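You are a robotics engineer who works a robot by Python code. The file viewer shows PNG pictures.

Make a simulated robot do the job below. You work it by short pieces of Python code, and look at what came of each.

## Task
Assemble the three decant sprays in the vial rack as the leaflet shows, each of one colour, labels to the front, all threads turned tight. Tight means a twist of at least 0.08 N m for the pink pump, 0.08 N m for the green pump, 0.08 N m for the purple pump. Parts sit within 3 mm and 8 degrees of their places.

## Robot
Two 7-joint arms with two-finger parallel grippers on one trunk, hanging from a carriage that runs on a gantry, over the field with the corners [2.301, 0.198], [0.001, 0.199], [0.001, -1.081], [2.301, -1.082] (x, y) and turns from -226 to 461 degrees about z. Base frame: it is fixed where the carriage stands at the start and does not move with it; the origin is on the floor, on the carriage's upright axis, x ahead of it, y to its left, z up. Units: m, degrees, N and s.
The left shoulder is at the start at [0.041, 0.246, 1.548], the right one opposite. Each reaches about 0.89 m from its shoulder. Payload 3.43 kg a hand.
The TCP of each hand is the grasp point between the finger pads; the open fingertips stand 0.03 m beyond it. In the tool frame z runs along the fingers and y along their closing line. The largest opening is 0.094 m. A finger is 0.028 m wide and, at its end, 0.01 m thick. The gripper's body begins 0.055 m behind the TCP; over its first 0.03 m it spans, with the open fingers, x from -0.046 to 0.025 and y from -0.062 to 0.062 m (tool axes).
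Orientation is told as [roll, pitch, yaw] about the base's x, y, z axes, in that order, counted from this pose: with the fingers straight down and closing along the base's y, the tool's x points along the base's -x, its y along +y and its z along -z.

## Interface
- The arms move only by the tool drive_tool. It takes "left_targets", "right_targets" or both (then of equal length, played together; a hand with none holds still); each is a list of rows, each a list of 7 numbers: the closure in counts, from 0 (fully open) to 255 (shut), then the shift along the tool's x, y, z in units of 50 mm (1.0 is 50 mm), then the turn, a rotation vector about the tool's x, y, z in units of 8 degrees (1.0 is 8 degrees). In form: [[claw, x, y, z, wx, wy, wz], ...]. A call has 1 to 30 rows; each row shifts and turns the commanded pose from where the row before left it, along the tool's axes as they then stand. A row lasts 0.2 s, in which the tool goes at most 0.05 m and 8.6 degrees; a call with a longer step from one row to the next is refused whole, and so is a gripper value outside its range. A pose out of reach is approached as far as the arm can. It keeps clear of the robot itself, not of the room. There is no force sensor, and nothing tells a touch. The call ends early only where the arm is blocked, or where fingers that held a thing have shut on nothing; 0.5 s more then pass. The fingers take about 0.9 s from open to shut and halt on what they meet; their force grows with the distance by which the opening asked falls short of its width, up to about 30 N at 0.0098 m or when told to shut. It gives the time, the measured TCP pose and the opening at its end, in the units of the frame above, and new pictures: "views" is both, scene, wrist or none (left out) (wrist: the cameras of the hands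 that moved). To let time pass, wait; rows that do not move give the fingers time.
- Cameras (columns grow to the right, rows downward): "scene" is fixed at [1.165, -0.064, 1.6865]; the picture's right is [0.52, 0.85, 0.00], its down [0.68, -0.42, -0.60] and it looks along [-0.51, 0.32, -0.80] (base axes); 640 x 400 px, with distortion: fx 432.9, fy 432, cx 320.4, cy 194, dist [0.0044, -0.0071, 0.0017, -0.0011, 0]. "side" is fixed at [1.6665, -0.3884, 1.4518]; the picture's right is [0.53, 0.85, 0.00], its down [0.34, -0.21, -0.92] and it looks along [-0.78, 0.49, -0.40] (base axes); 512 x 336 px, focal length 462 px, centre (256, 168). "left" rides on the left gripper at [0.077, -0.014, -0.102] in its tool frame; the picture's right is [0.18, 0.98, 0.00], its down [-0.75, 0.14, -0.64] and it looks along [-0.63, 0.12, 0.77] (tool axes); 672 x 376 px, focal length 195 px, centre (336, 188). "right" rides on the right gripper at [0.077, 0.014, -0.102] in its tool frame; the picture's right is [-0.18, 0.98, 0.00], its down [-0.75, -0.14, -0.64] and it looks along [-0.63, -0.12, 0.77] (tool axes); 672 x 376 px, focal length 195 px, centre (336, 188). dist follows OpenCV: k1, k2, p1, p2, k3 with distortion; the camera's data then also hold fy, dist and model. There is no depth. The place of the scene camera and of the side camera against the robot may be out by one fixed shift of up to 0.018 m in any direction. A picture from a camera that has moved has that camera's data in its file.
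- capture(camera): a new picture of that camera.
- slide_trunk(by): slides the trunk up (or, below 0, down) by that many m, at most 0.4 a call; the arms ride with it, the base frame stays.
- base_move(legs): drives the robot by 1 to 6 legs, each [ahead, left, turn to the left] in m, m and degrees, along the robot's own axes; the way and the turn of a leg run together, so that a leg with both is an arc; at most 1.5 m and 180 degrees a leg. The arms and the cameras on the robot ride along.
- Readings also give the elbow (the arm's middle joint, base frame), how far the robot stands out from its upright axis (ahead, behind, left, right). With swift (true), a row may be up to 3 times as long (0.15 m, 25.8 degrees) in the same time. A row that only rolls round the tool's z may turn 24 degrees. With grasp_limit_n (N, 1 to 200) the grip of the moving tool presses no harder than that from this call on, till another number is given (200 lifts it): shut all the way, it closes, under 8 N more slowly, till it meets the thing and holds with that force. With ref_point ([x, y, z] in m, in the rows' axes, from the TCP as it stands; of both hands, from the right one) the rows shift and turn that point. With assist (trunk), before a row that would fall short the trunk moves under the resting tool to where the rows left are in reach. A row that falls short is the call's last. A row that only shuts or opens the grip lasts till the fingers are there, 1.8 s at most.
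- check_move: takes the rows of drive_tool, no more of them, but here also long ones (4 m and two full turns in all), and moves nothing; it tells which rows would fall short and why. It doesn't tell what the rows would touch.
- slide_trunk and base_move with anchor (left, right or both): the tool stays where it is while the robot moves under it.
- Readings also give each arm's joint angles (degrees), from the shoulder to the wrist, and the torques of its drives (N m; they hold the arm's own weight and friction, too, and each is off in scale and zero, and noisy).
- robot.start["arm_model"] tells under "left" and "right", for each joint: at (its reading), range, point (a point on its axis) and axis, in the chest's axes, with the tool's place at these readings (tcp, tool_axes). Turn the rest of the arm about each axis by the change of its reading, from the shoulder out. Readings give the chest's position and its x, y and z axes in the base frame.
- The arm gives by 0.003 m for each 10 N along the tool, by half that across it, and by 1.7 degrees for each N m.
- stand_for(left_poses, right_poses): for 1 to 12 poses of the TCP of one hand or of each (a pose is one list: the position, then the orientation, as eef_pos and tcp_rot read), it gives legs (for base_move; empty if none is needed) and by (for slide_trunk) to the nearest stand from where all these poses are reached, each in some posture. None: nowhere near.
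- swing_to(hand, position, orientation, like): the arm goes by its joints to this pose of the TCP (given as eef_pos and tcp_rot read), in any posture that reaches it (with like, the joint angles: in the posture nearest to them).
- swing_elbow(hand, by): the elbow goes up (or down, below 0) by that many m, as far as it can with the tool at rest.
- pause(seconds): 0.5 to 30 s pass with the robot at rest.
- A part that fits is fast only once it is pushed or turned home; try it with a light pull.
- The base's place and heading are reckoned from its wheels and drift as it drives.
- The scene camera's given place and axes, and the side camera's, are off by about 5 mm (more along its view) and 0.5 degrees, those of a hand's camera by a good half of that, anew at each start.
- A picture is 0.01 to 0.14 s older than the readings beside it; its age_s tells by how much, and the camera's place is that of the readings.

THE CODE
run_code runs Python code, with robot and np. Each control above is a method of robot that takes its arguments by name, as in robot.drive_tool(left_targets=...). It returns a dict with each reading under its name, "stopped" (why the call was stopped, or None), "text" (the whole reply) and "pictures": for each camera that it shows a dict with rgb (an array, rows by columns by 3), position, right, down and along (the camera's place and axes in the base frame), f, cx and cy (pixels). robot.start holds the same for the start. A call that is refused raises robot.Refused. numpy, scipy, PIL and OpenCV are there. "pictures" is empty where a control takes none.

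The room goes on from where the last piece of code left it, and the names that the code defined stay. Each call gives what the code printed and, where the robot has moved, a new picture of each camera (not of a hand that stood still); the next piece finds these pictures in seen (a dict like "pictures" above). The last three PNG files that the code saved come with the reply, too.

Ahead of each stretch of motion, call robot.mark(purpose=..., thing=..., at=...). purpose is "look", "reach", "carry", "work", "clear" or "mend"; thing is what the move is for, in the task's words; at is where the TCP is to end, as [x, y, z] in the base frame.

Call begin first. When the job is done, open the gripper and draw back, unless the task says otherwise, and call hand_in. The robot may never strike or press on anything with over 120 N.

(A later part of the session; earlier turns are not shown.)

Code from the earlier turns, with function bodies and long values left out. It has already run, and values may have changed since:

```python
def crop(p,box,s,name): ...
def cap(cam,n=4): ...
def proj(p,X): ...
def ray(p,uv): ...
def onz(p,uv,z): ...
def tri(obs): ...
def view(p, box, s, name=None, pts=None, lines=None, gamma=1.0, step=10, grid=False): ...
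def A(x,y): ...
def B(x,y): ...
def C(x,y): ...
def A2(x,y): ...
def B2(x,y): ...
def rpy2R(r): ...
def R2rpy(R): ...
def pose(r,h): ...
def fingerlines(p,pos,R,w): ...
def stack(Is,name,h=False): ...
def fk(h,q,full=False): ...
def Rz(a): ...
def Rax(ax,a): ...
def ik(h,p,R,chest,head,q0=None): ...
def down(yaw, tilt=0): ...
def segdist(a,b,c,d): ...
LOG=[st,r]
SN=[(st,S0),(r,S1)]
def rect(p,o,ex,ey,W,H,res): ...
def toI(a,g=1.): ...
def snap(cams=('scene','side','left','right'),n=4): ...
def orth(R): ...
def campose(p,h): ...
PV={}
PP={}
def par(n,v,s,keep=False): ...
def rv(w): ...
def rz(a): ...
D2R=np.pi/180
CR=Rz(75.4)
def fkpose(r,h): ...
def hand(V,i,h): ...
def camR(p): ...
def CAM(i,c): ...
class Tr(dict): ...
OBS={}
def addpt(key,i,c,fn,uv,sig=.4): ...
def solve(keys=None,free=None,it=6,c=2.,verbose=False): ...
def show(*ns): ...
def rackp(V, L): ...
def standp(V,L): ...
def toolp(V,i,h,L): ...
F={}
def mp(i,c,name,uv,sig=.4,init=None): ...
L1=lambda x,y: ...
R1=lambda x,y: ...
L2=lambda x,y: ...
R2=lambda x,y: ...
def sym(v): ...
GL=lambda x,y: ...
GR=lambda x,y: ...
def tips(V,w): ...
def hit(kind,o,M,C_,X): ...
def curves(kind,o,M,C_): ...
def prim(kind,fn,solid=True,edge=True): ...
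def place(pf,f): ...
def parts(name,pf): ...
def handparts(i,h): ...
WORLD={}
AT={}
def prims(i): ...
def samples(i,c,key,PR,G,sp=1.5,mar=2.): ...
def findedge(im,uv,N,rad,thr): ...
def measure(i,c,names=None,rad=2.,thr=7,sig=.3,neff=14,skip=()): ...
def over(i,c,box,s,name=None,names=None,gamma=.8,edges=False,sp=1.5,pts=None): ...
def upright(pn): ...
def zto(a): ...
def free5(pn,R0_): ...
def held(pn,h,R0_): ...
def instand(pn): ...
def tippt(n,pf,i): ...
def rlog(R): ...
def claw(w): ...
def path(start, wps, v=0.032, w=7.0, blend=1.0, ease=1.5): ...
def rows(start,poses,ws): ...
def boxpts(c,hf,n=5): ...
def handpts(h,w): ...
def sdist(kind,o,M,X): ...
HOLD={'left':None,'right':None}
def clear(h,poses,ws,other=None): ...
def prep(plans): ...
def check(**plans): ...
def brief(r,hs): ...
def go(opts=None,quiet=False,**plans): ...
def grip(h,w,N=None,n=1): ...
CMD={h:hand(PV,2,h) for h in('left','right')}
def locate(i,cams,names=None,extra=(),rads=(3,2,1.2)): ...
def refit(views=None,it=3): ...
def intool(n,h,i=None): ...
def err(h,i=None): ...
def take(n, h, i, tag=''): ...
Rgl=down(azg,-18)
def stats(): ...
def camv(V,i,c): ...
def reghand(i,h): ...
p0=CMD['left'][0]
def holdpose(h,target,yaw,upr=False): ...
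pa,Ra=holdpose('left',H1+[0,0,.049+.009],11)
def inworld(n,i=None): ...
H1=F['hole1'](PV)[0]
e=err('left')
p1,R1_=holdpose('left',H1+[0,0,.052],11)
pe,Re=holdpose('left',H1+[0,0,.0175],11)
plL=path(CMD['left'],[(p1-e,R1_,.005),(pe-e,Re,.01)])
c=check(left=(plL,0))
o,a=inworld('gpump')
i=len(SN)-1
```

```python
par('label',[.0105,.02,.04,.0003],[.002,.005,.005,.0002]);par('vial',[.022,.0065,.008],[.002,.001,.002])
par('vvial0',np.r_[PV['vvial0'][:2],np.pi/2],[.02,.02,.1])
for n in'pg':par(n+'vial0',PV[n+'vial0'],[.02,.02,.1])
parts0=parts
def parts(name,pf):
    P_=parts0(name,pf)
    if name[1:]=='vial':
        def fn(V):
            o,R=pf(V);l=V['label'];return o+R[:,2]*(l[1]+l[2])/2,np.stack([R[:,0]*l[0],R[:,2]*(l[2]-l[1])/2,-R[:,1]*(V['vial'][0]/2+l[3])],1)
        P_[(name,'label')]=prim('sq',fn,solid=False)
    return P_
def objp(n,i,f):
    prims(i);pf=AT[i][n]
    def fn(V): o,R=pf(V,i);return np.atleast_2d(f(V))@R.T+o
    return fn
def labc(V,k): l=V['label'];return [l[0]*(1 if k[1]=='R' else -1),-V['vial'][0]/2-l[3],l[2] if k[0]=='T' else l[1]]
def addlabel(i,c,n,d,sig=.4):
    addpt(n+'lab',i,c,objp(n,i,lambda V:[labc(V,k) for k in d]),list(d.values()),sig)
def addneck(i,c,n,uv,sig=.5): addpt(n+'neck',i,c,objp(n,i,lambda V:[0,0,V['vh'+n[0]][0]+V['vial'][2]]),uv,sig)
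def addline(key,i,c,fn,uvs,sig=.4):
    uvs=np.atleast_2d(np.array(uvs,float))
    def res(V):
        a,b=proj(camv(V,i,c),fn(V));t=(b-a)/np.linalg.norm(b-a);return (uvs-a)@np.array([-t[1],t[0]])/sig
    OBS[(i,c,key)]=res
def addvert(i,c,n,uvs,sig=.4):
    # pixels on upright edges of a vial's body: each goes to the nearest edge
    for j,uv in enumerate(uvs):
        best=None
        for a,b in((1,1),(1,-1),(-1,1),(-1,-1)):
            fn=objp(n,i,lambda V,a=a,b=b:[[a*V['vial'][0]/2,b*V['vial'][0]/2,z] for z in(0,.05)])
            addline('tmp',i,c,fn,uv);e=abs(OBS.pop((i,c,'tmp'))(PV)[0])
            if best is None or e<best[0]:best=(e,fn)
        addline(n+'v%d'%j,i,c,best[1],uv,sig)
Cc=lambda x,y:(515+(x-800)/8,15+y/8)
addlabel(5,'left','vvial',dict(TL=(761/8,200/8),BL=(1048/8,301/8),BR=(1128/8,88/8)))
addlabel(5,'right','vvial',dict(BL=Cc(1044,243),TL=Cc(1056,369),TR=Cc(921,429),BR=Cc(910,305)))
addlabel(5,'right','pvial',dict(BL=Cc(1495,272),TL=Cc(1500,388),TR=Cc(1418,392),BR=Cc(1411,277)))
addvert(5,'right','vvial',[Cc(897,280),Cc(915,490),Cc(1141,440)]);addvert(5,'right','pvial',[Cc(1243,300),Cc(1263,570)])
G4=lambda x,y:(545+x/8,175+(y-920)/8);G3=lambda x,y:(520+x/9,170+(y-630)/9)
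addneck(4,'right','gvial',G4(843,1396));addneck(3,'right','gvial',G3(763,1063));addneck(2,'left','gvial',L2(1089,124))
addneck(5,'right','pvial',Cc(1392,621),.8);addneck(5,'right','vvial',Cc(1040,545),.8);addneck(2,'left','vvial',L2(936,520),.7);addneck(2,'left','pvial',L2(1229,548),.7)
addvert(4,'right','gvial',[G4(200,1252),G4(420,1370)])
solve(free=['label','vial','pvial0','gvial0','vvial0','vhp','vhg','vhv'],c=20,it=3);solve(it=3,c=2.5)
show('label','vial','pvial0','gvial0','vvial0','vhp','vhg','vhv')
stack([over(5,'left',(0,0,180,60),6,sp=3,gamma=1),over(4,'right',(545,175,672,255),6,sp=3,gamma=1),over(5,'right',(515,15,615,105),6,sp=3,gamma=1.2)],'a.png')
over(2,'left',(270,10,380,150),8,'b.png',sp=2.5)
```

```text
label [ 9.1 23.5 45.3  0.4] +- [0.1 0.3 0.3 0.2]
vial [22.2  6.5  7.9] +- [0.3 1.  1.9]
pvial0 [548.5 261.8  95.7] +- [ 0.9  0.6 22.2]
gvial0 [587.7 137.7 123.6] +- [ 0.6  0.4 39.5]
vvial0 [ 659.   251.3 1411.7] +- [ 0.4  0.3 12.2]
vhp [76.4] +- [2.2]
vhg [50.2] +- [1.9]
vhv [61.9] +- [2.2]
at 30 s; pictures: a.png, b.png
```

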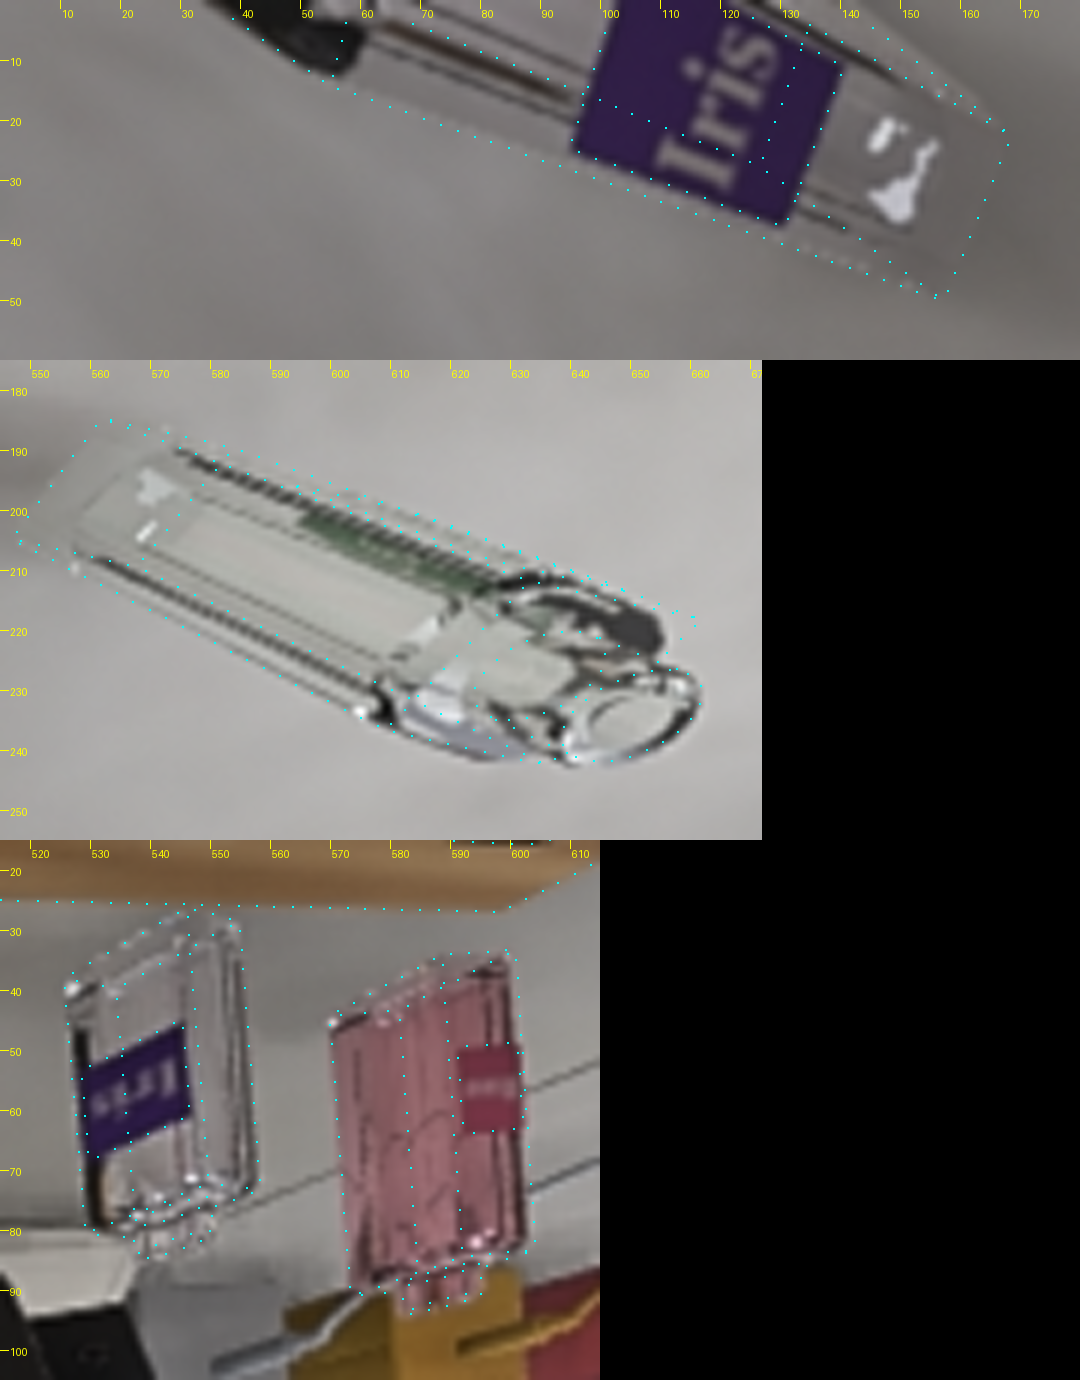

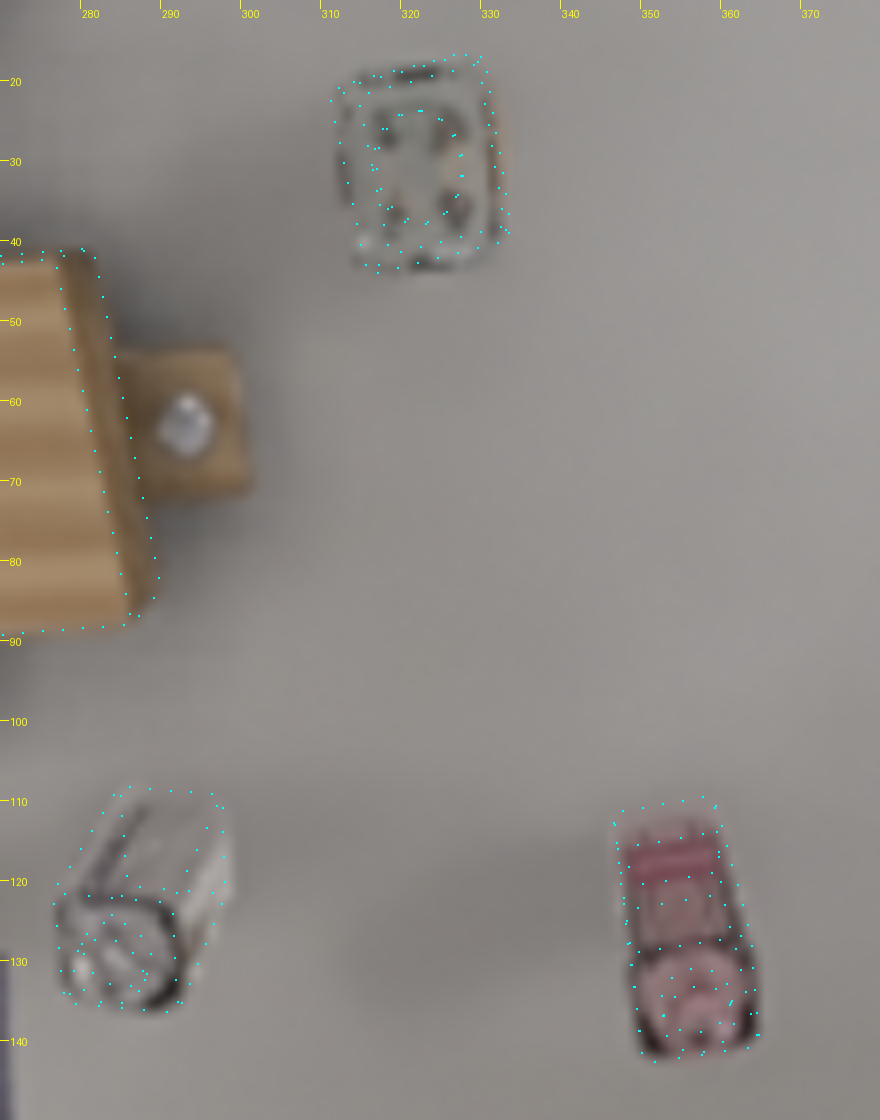

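```python
def sockl(p,k,ds):
    s=PV['rack'][7]/2;x=(k-1)*PV['rack'][6]
    return [proj(p,rackp(PV,[[x+a*s,b*s,-d]]))[0] for d in ds for a,b in((1,1),(1,-1),(-1,-1),(-1,1))]
Is=[]
for j,c,k,box in((6,'left',0,(50,110,140,185)),(4,'right',1,(360,150,430,210))):
    p=CAM(j,c);Is.append(view(p,box,9,gamma=.5,pts=sockl(p,k,(.015,.02,.025))))
stack(Is,'a.png',True)
PV['gvial0'][2]=.035;PP['gvial0'][0][2]=.035;PP['gvial0'][1][2]=.02
ov,Rv=WORLD['vvial'](PV,i);yv=np.degrees(PV['vvial0'][2]);Rp=down(yv)
pp_=ov+[0,0,.040+.03]
p0,R0l=CMD['left']
plL=path(CMD['left'],[(p0+[-.03,-.006,.035],down(11,70),.02),((0.76,0.265,.955),down(40,25)),(pp_+[0.005,0,.065],down(yv-5,0)),(pp_+[0,0,.04],Rp,.02)])
c=check(left=(plL+[(pp_,Rp)],.044))
```

```text
rows 21
left clearance {'stand': (5.4, 0), 'gpump': (11.1, 0), 'vvial': (10.9, 20)}
every row is in reach
at 30 s; pictures: scene, side, a.png
```

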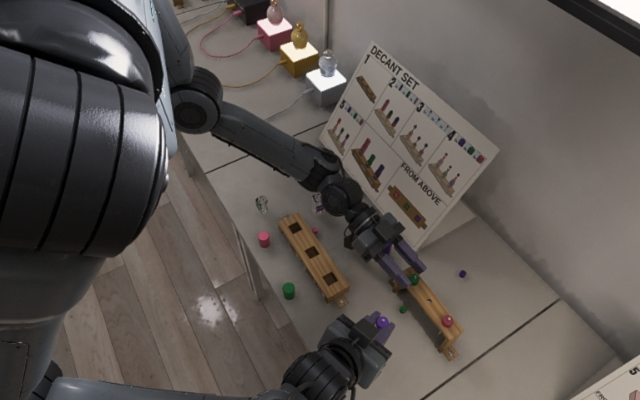

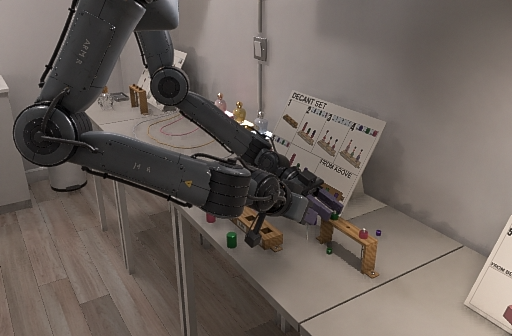

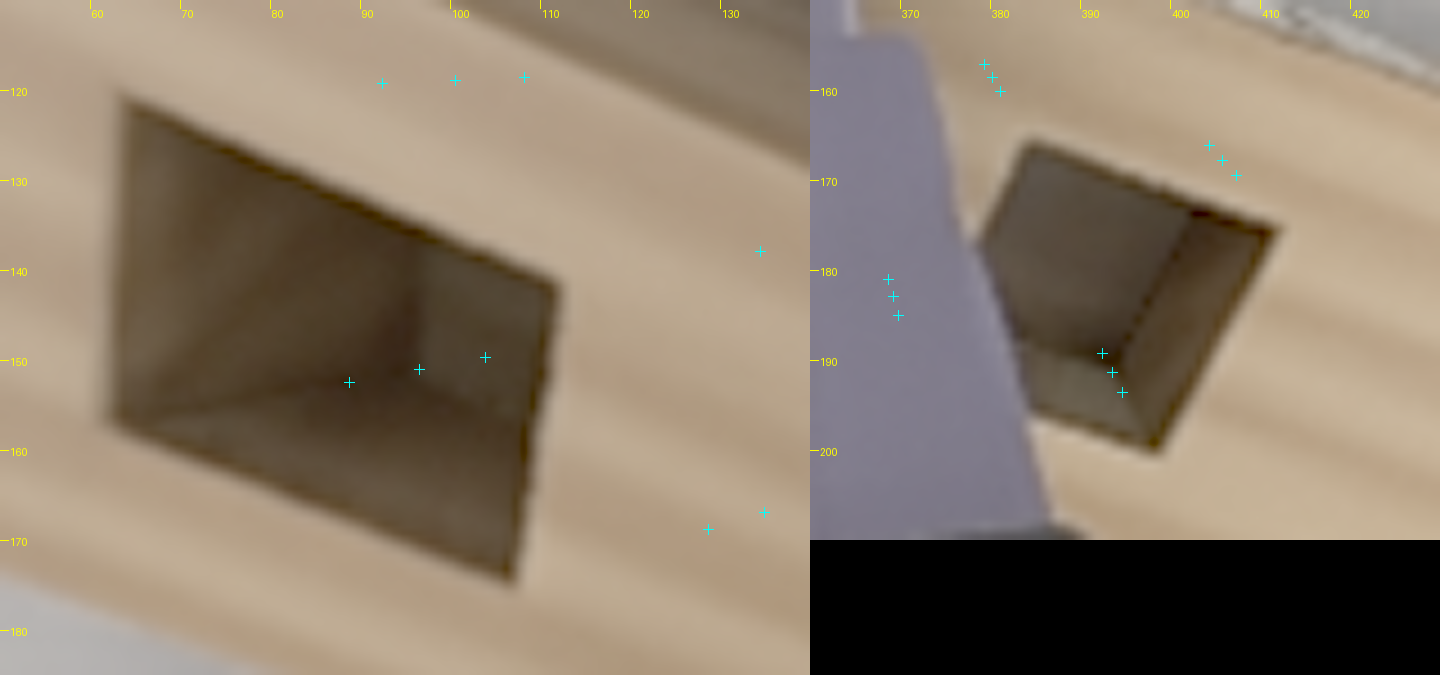

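```python
robot.mark(purpose='reach',thing='purple vial',at=pp_.tolist())
go(left=(plL,[.036]*4+[.044]))
S=snap();i=len(SN)-1;locate(i,['left','right'])
print(intool('vvial','left'),err('left'))
stack([over(i,'left',(280,100,400,210),7,sp=3,gamma=1),over(i,'left',(inworld('pvial')[0]+[0,0,.045],(55,55)),7,sp=3,gamma=1)],'a.png',True)
over(i,'left',(inworld('gvial')[0]+[0,0,.03],(70,50)),8,'b.png',sp=3,gamma=1)
```

```text
left t 34.2 pos [0.659  0.2515 0.911 ] [-0.3, 0.1, 81.0] eef-cmd [-0.   0.2  0.5] fk-cmd [-0.2 -0.3  0.7] rot [-0.15 -0.28  0.12] w 0.0436 
   q [-12.8, 4.5, -29.3, 100.5, 36.5, -86.4, -1.4] tau [5.2, -2.64, -0.25, 8.86, 0.02, -0.11, 0.01] trunk 0.06
{"left joints allow a turn about the tool's z of": [350.0, -100.0]}
snap 10
fit 10 ['left', 'right'] 1693 median px 0.18
(array([-0.0014,  0.0007,  0.1098]), array([ 0.003 , -0.0044, -1.    ])) [ 0.     -0.0011 -0.0002]
at 34 s; pictures: scene, left, side, a.png, b.png
```

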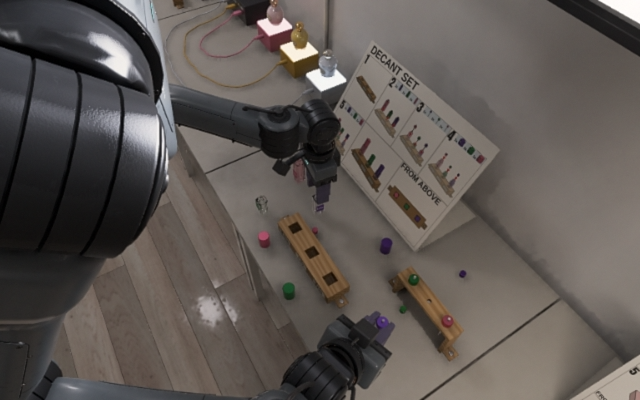

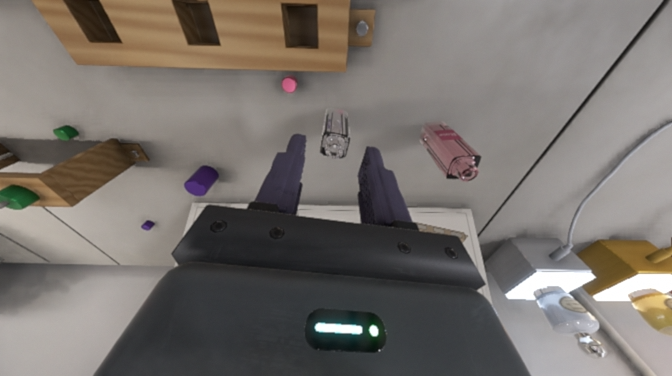

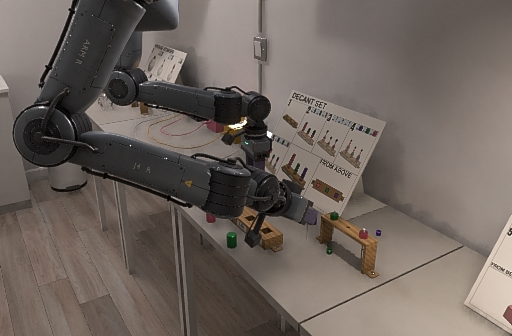

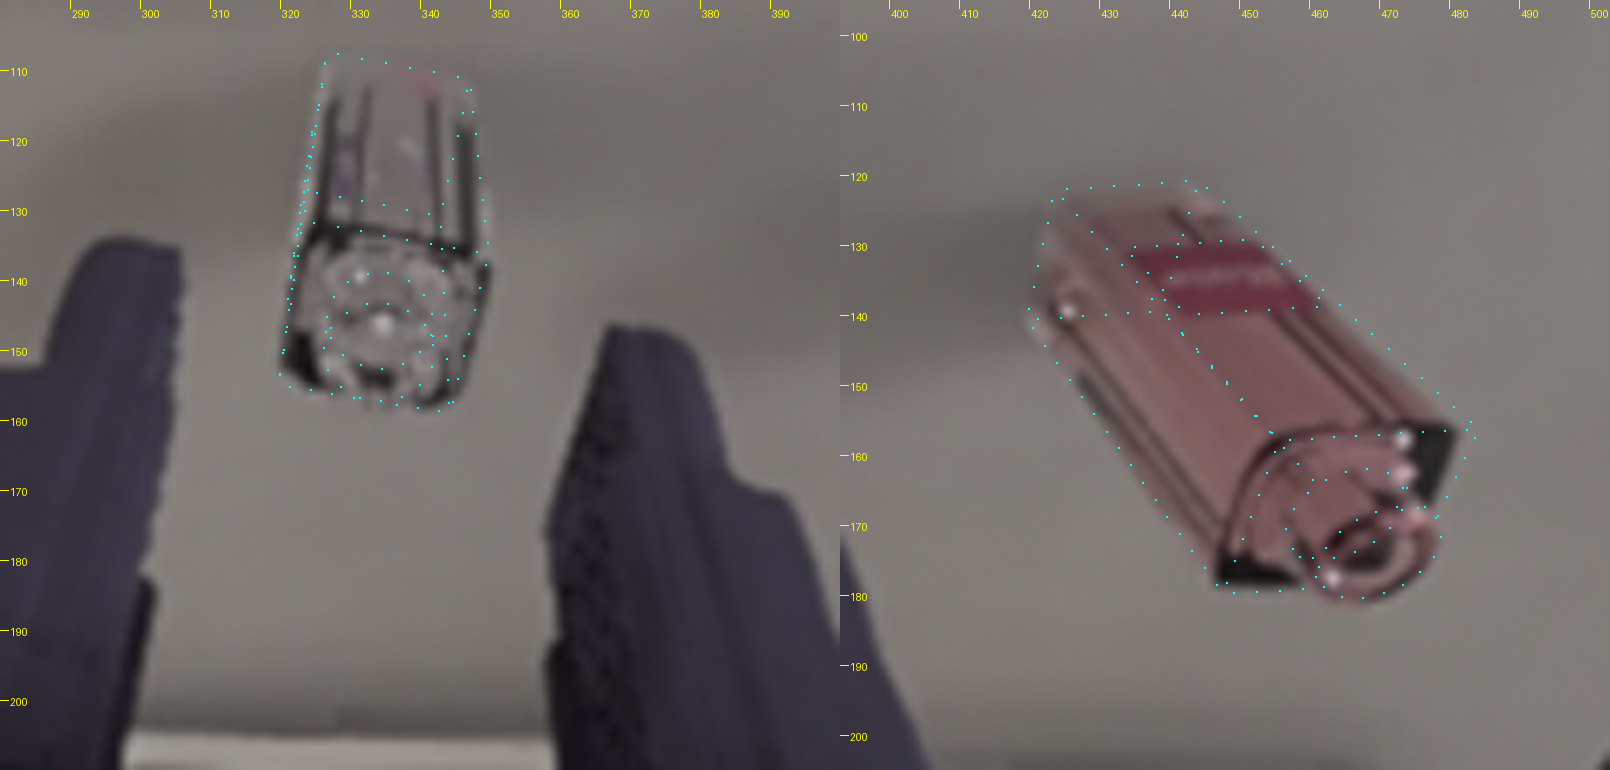

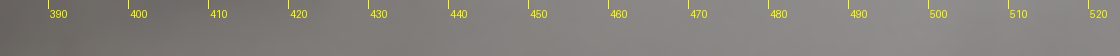

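```python
addneck(10,'left','pvial',(393+526/7,95+551/7),.5)
refit([(10,'left'),(5,'left'),(5,'right')]);show('label','vial','pvial0','gvial0','vvial0','vhp','vhg','vhv','tz')
ov=inworld('vvial')[0];Rp=down(np.degrees(PV['vvial0'][2]));pp_=ov+[0,0,.038+.03]-err('left')
go(left=(path(CMD['left'],[(pp_,Rp,.016)]),.044),quiet=True)
grip('left',0,N=15)
S=snap();i=len(SN)-1;take('vvial','left',i);locate(i,['right'])
stack([over(i,'left',(280,110,400,230),6,sp=3,gamma=.8),over(i,'right',(515,15,575,105),8,sp=3,gamma=1)],'a.png',True)
SK=[F['sock%d'%k](PV)[0] for k in(1,2,3)]
pa,Ra=holdpose('left',SK[2]+[0,0,.006],0,True);p0=CMD['left'][0]
plL=path(CMD['left'],[(p0+[0,0,.045],Rp,.02),(pa+[-.01,.005,.02],down(3)),(pa,Ra,.012)])
c=check(left=(plL,0))
```

```text
label [ 9.2 23.9 45.6  0.5] +- [0.1 0.2 0.2 0.2]
vial [22.4  6.5  7.9] +- [0.2 1.  1.9]
pvial0 [549.2 261.8 116.7] +- [0.6 0.4 9.3]
gvial0 [587.9 138.1  54.5] +- [ 0.6  0.3 17.8]
vvial0 [ 659.4  251.4 1411. ] +- [ 0.3  0.3 11.2]
vhp [75.7] +- [2.]
vhg [50.3] +- [1.9]
vhv [61.9] +- [2.2]
tz [800.5] +- [0.2]
left t 37.0 pos [0.6592 0.2533 0.8692] [-0.2, 0.0, 80.8] eef-cmd [0.1 1.  0.7] fk-cmd [0.1 0.4 0.4] rot [-0.03 -0.2  -0.04] w 0.0235 
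   q [-13.5, -1.1, -23.3, 92.4, 32.2, -78.6, -3.7] tau [5.12, -3.91, -1.2, 8.58, -0.09, -0.05, -0.01] trunk 0.06
{"left joints allow a turn about the tool's z of": [350.0, -40.0]}
snap 11
fit 11 ['left'] 735 median px 0.21
before closing [ 0.0011 -0.0004  0.0678]
fit 11 ['left'] 736 median px 0.21
vvial_in [ 1.1 -0.  67.8  0.   0. ] +- [ 0. -0.  0.  0.  0.]
(array([0.0011, 0.    , 0.0678]), array([ 0., -0., -1.]))
fit 11 ['right'] 829 median px 0.17
rows 18
left clearance {'held-table': (5.2, 0), 'held-rack': (6.0, 17)}
every row is in reach
at 37 s; pictures: scene, left, side, a.png
```

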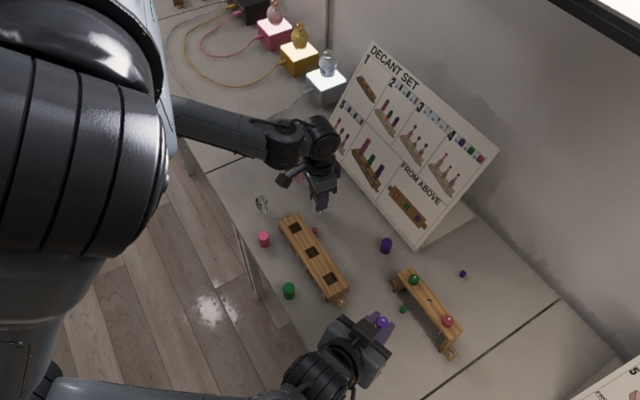

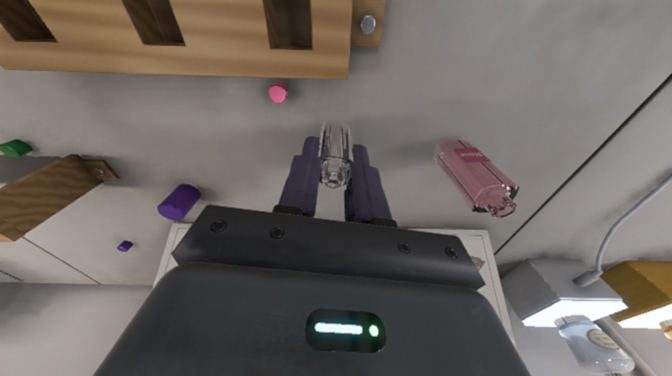

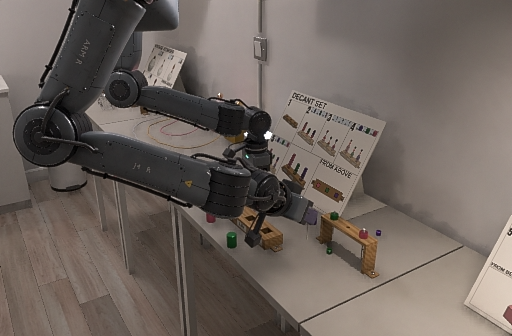

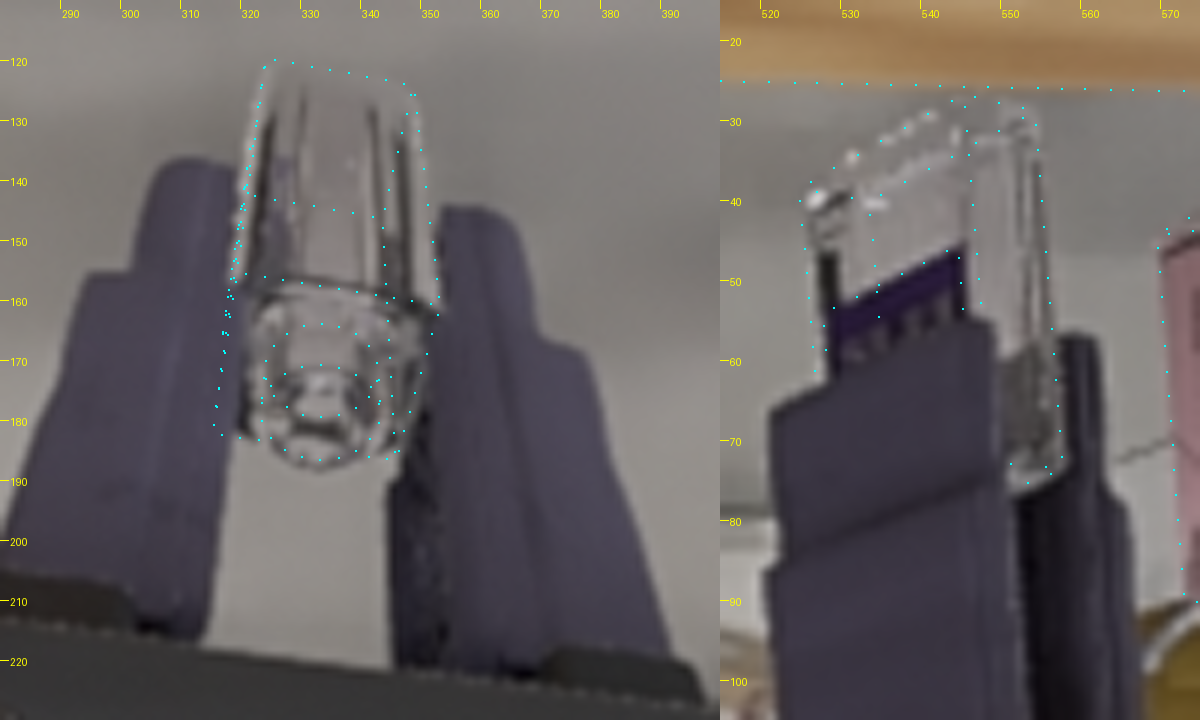

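```python
robot.mark(purpose='carry',thing='purple vial',at=(pa-[0,0,.026]).tolist())
go(left=(plL,0))
S=snap();i=len(SN)-1;locate(i,['left','right'],extra=['vvial_in'])
show('vvial_in');o,a=inworld('vvial');print('bottom',o-F['sock3'](PV)[0],a,err('left'),R2rpy(hand(PV,i,'left')[1]))
stack([over(i,'left',(295,100,380,200),9,sp=3,gamma=.8),over(i,'right',(455,0,535,100),9,sp=3,gamma=1)],'a.png',True)
stack([view(S['left'],(295,100,380,200),9,gamma=.8),view(S['right'],(455,0,535,100),9,gamma=1)],'b.png',True)
```

```text
left t 40.9 pos [0.8369 0.1722 0.9048] [-0.2, -0.3, -0.2] eef-cmd [ 0.2 -0.9  0.9] fk-cmd [-0.  -0.3  1.9] rot [-0.2 -0.3 -0.2] w 0.0233 
   q [0.0, -1.0, -52.7, 85.6, 5.8, -86.2, -28.6] tau [5.47, -8.59, 0.33, 8.64, -0.14, 0.03, -0.05] trunk 0.06
{"left joints allow a turn about the tool's z of": [290.0, -90.0]}
snap 12
fit 12 ['left', 'right'] 1310 median px 0.16
vvial_in [ 1.7 -0.1 68.   5.9 -3. ] +- [ 0.9  0.4  0.6 19.2 17.5]
bottom [-0.0006 -0.0012  0.0068] [-0.0053 -0.0024  1.    ] [-0.0001 -0.0008  0.0011] [-0.2034 -0.1296 -0.0541]
at 41 s; pictures: scene, left, side, a.png, b.png
```

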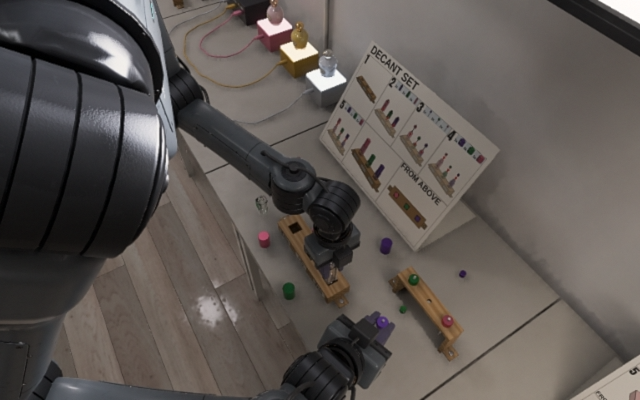

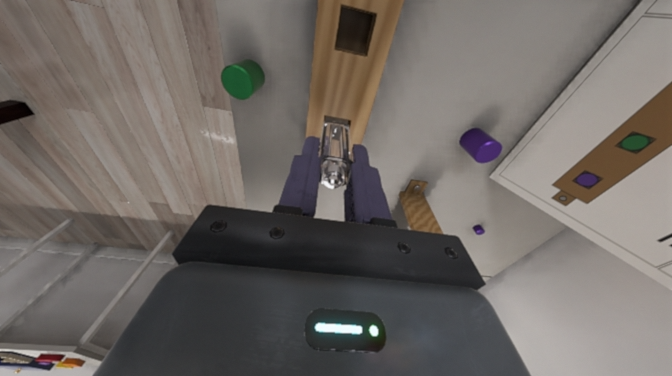

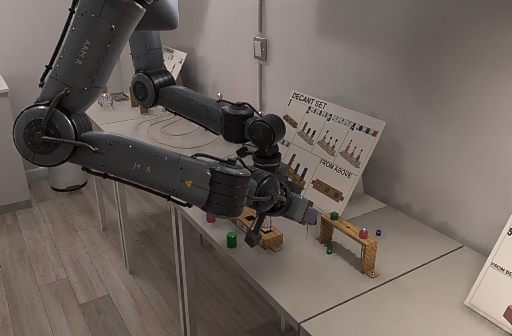

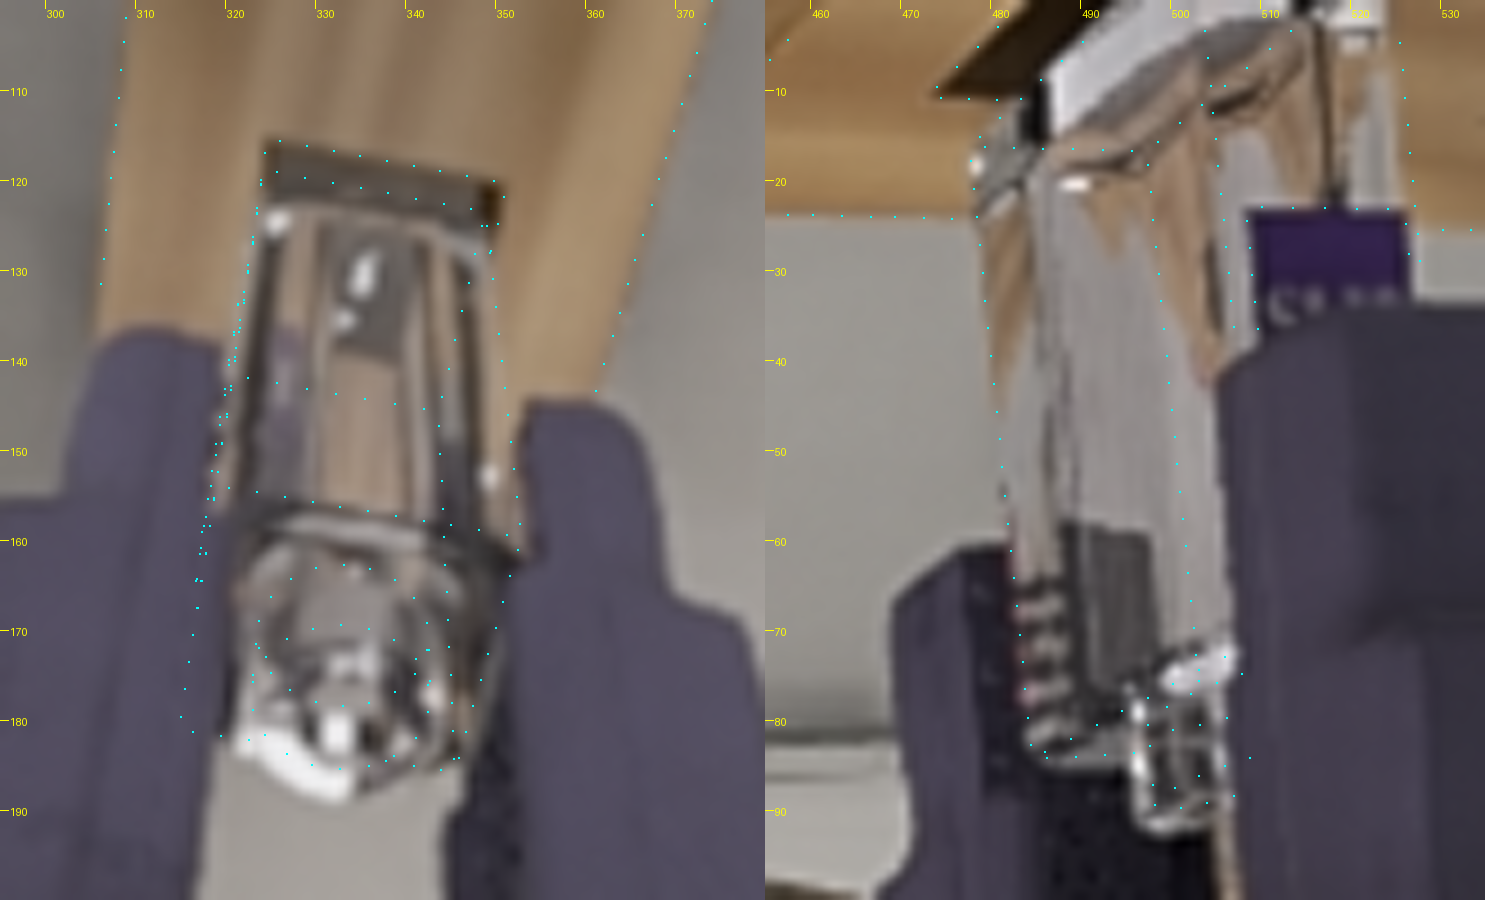

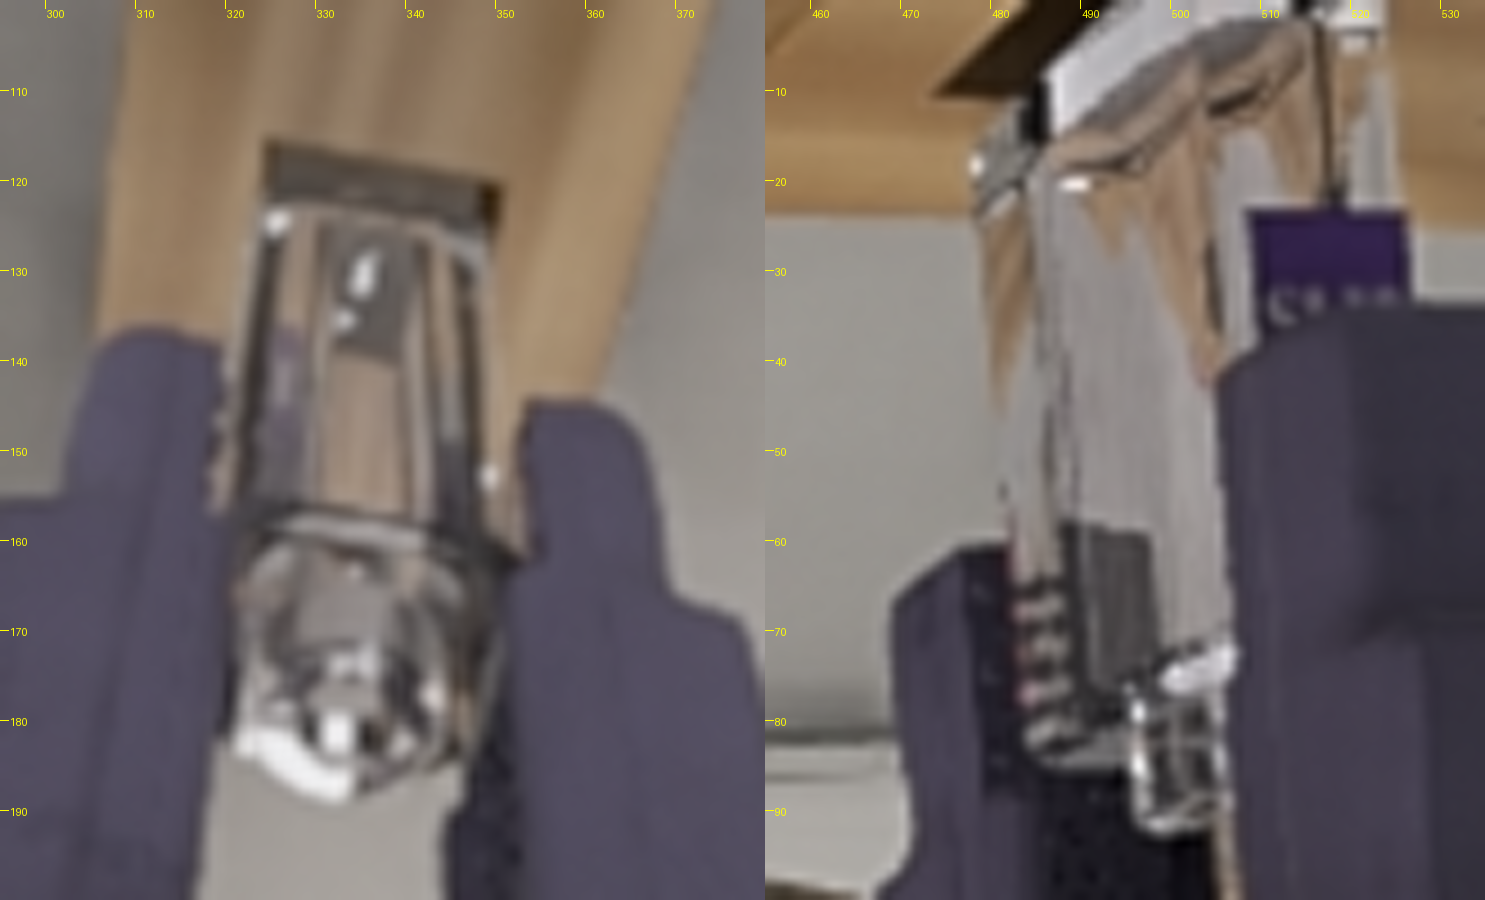

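```python
Rr_=lambda x,y:(455+(x-765)/9,y/9);Ll=lambda x,y:(295+x/9,100+y/9)
addlabel(i,'right','vvial',dict(BL=Rr_(1407,211),BR=Rr_(1246,209)),.3)
addvert(i,'right','vvial',[Rr_(978,280),Rr_(1008,560),Rr_(1397,120)],.5);addneck(i,'right','vvial',Rr_(1186,815),.6)
addvert(i,'left','vvial',[Ll(243,290),Ll(505,340)],.5);addneck(i,'left','vvial',Ll(343,733),.6)
addline('vbot',i,'left',objp('vvial',i,lambda V:[[-V['vial'][0]/2,s*.01,0] for s in(-1,1)]),[Ll(330,202),Ll(450,224)],.8)
par('vvial_in',[1.1e-3,0,.0678,0,0],[.0006,.0002,.0004,.004,.004])
solve(it=3,c=2.5);show('vvial_in','vial','vhv','label')
o,a=inworld('vvial');print('bottom',o-F['sock3'](PV)[0],a,err('left'),R2rpy(hand(PV,i,'left')[1]))
stack([over(i,'left',(295,100,380,200),7,sp=3,gamma=.8),over(i,'right',(455,0,535,100),7,sp=3,gamma=1)],'a.png',True)
```

```text
vvial_in [ 1.1 -0.2 67.7  0.9 -1.4] +- [0.3 0.2 0.3 3.3 3.6]
vial [22.5  6.5  8. ] +- [0.2 1.  1.9]
vhv [64.2] +- [1.9]
label [ 9.2 23.9 45.6  0.8] +- [0.1 0.1 0.1 0.1]
bottom [ 0.0001 -0.0013  0.0072] [-0.0039  0.0024  1.    ] [ 0.     -0.0009  0.001 ] [-0.1886 -0.1461 -0.0463]
at 41 s; pictures: a.png
```

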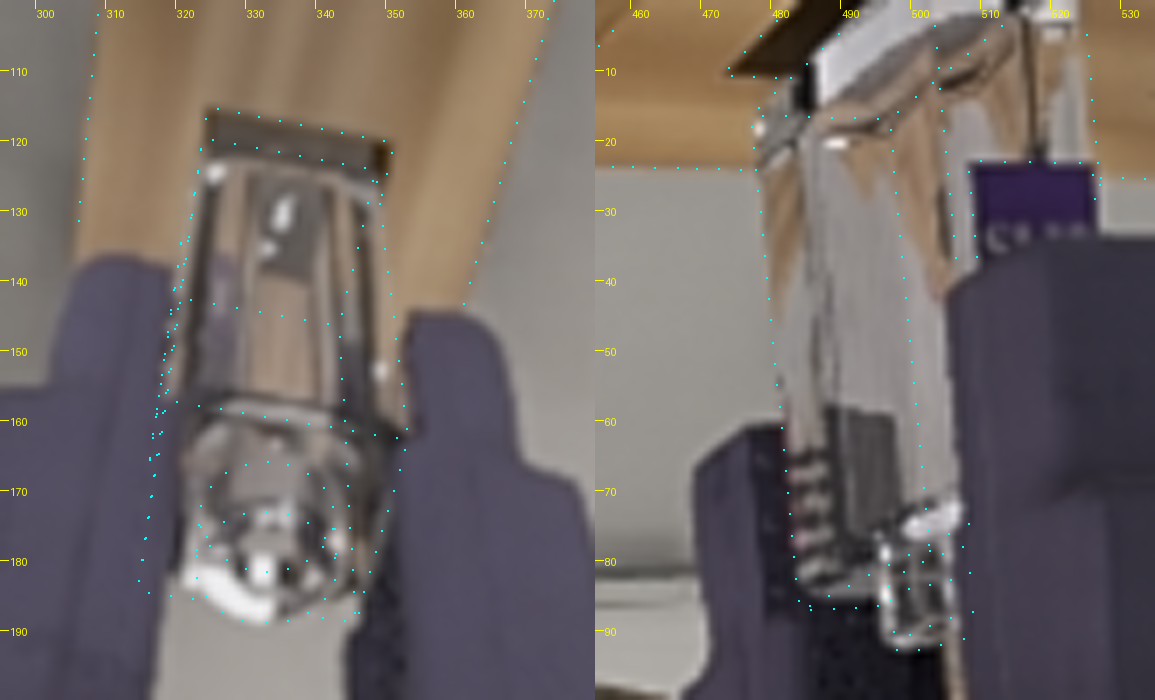

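```python
def jac(r,h):
    q=np.array(r[h+'_joint angles'],float);p,R=fk(h,q);J=[]
    for k in range(7):
        d=q.copy();d[k]+=.01;p2,R2=fk(h,d);J.append(np.r_[CR@(p2-p),CR@rlog(R2@R.T)]/(.01*D2R))
    return np.array(J)
def force(r,r0,h):
    # force that the hand puts on the world, from the change of the drive torques
    dt=np.array(r[h+'_joint torques'])-np.array(r0[h+'_joint torques']);W=1/np.array([.6,.6,.4,.4,.12,.12,.1])
    return np.round(np.linalg.lstsq(jac(r,h)[:,:3]*W[:,None],dt*W,rcond=None)[0],1)
r0=LOG[-1];p0,Ra=CMD['left']
r=go(left=(path(CMD['left'],[(p0+[-.0001,.0012,-.003],Ra,.003),(p0+[-.0001,.0012,-.0125],Ra,.004)],blend=.5),0));f=force(r,r0,'left');print(f)
if f[2]>-5:
    r=go(left=(path(CMD['left'],[(p0+[-.0001,.0012,-.0272],Ra,.005)],blend=.5),0));print(force(r,r0,'left'))
S=snap();i=len(SN)-1;locate(i,['left','right'])
o,a=inworld('vvial');print('bottom',o-F['sock3'](PV)[0],a,err('left'))
stack([over(i,'left',(295,100,380,200),7,sp=3,gamma=.8),over(i,'right',(455,0,535,100),7,sp=3,gamma=1)],'a.png',True)
```

```text
left t 42.4 pos [0.8369 0.175  0.8908] [-0.2, -0.2, -0.1] eef-cmd [ 0.3  0.7 -0.6] fk-cmd [-0.2 -0.5  0.7] rot [-0.2 -0.2 -0.1] w 0.0233 
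   q [0.1, -1.5, -52.2, 82.9, 5.5, -84.0, -28.8] tau [6.93, -9.48, -0.22, 8.97, -0.04, 0.03, 0.08] trunk 0.06
{"left joints allow a turn about the tool's z of": [290.0, -80.0]}
[0.2 0.2 1.8]
left t 43.3 pos [0.8375 0.1739 0.8782] [-0.2, -0.2, -0.1] eef-cmd [ 0.9 -0.4  1.5] fk-cmd [ 0.8 -1.   2.7] rot [-0.2 -0.2 -0.1] w 0.0233 
   q [0.3, -2.1, -52.0, 80.2, 5.3, -81.9, -28.7] tau [6.31, -8.64, -0.26, 7.49, 0.04, 0.3, 0.01] trunk 0.06
{"left joints allow a turn about the tool's z of": [290.0, -60.0]}
[ 1.4  1.  -3.3]
snap 13
fit 13 ['left', 'right'] 1281 median px 0.17
bottom [-0.0003 -0.     -0.0193] [-0.0045  0.0023  1.    ] [-0.0003 -0.0008  0.0017]
at 43 s; pictures: scene, left, side, a.png
```

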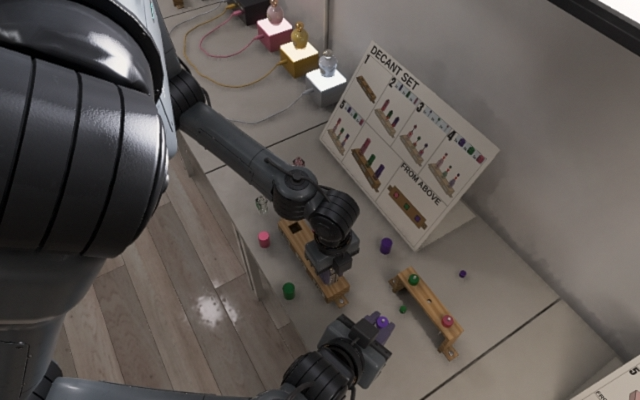

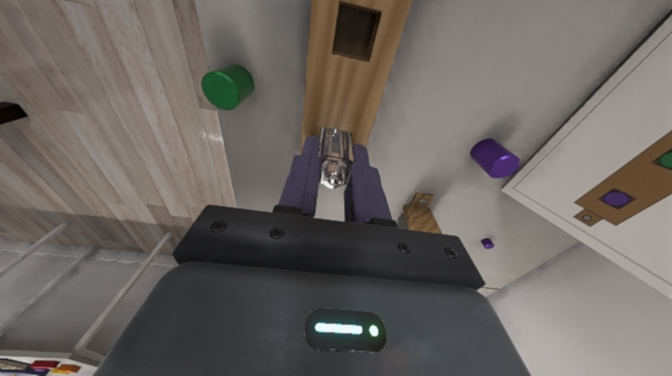

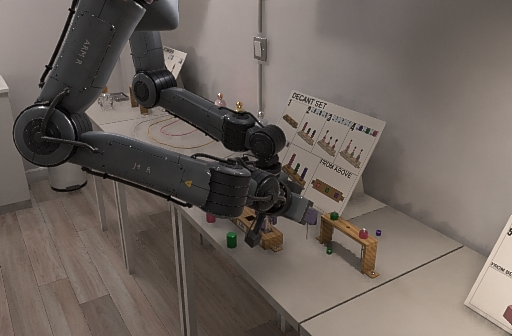

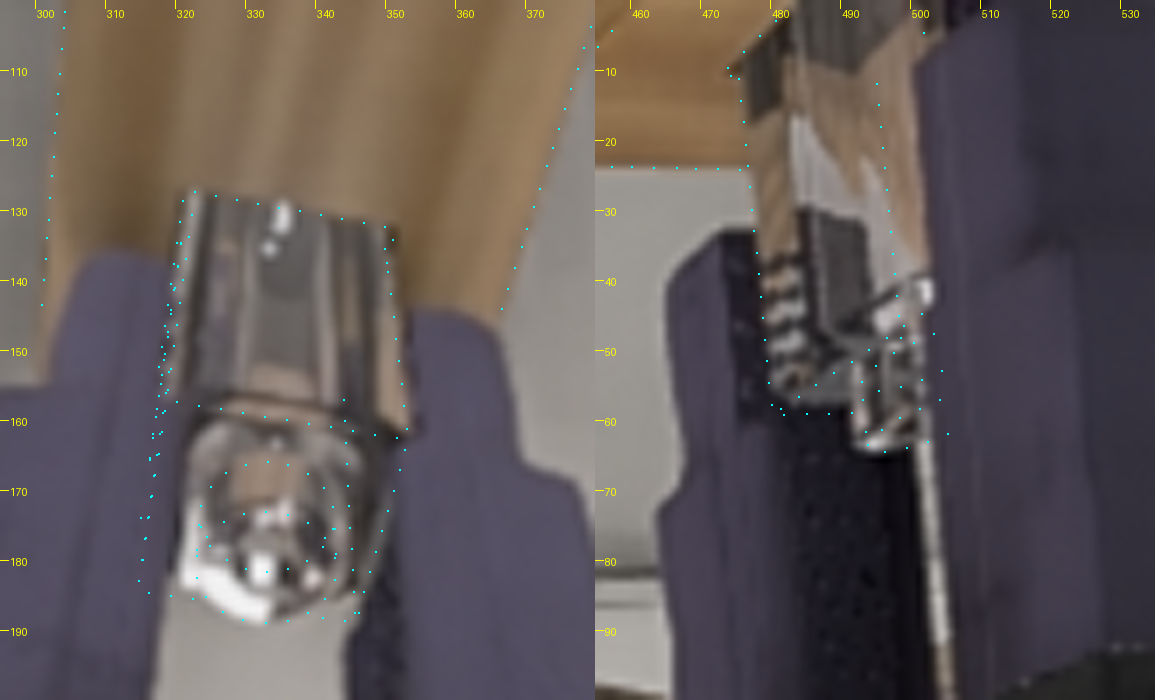

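```python
def nudge(h,d,n=2,w=None,quiet=True):
    p,R=CMD[h];return go(quiet=quiet,**{h:([(p+np.array(d)*(k+1)/n,R) for k in range(n)],w)})
def look(h,n=None,ref=None,cams=('left','right'),extra=()):
    global S,i
    S=snap(n=2);i=len(SN)-1;locate(i,list(cams),extra=extra)
    if n: o,a=inworld(n);print(n,'rel',np.round((o-ref)*1000,2),'axis',a,end=' ')
    print('err',np.round(err(h)*1000,2))
robot.mark(purpose='work',thing='purple vial',at=(CMD['left'][0]-[0,0,.001]).tolist())
r=nudge('left',[0,0,-.003]);print(force(r,r0,'left'))
look('left','vvial',F['sock3'](PV)[0])
stack([over(i,'left',(295,100,380,200),6,sp=3,gamma=.8),over(i,'right',(455,0,535,100),6,sp=3,gamma=1)],'a.png',True)
```

```text
[  2.2   3.3 -10.4]
snap 14
fit 14 ['left', 'right'] 1303 median px 0.18
vvial rel [ -0.12   0.09 -19.56] axis [-0.0042  0.002   1.    ] err [-0.11 -0.73  4.5 ]
at 44 s; pictures: scene, side, a.png
```

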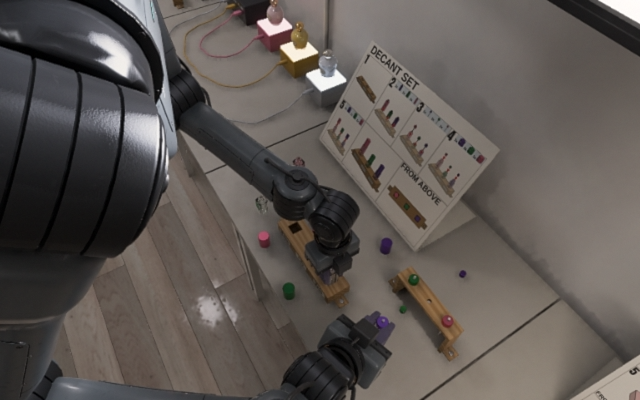

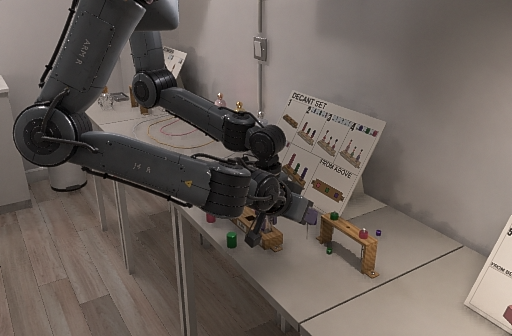

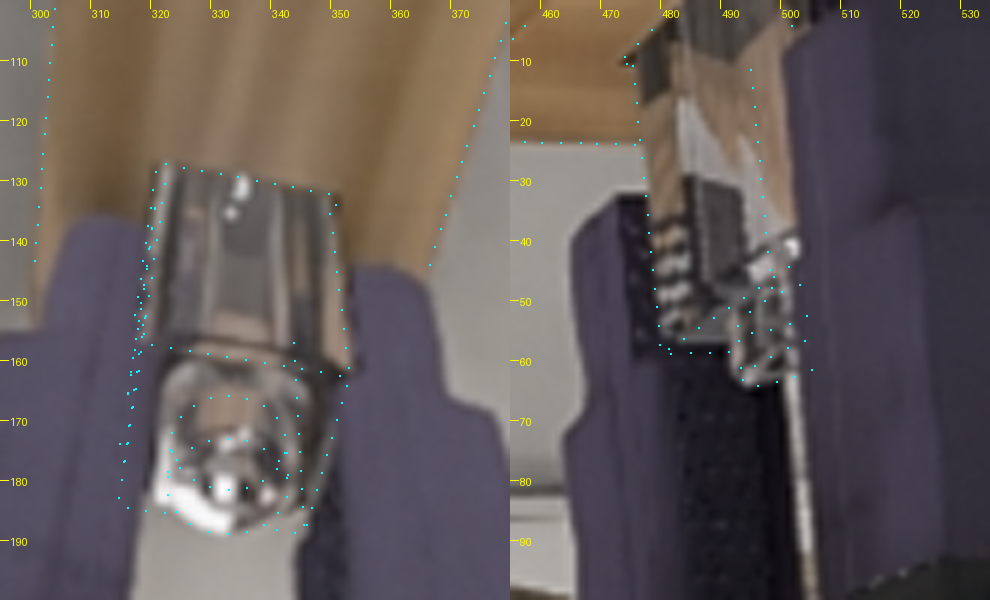

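```python
r=nudge('left',[0,0,.0045]);print(force(r,r0,'left'))
look('left','vvial',F['sock3'](PV)[0])
```

```text
[-2.   1.8  1.8]
snap 15
fit 15 ['left', 'right'] 1282 median px 0.17
vvial rel [ -0.25   0.12 -19.59] axis [-0.0038  0.0026  1.    ] err [-0.22 -0.67 -0.03]
at 45 s; pictures: scene, side
```

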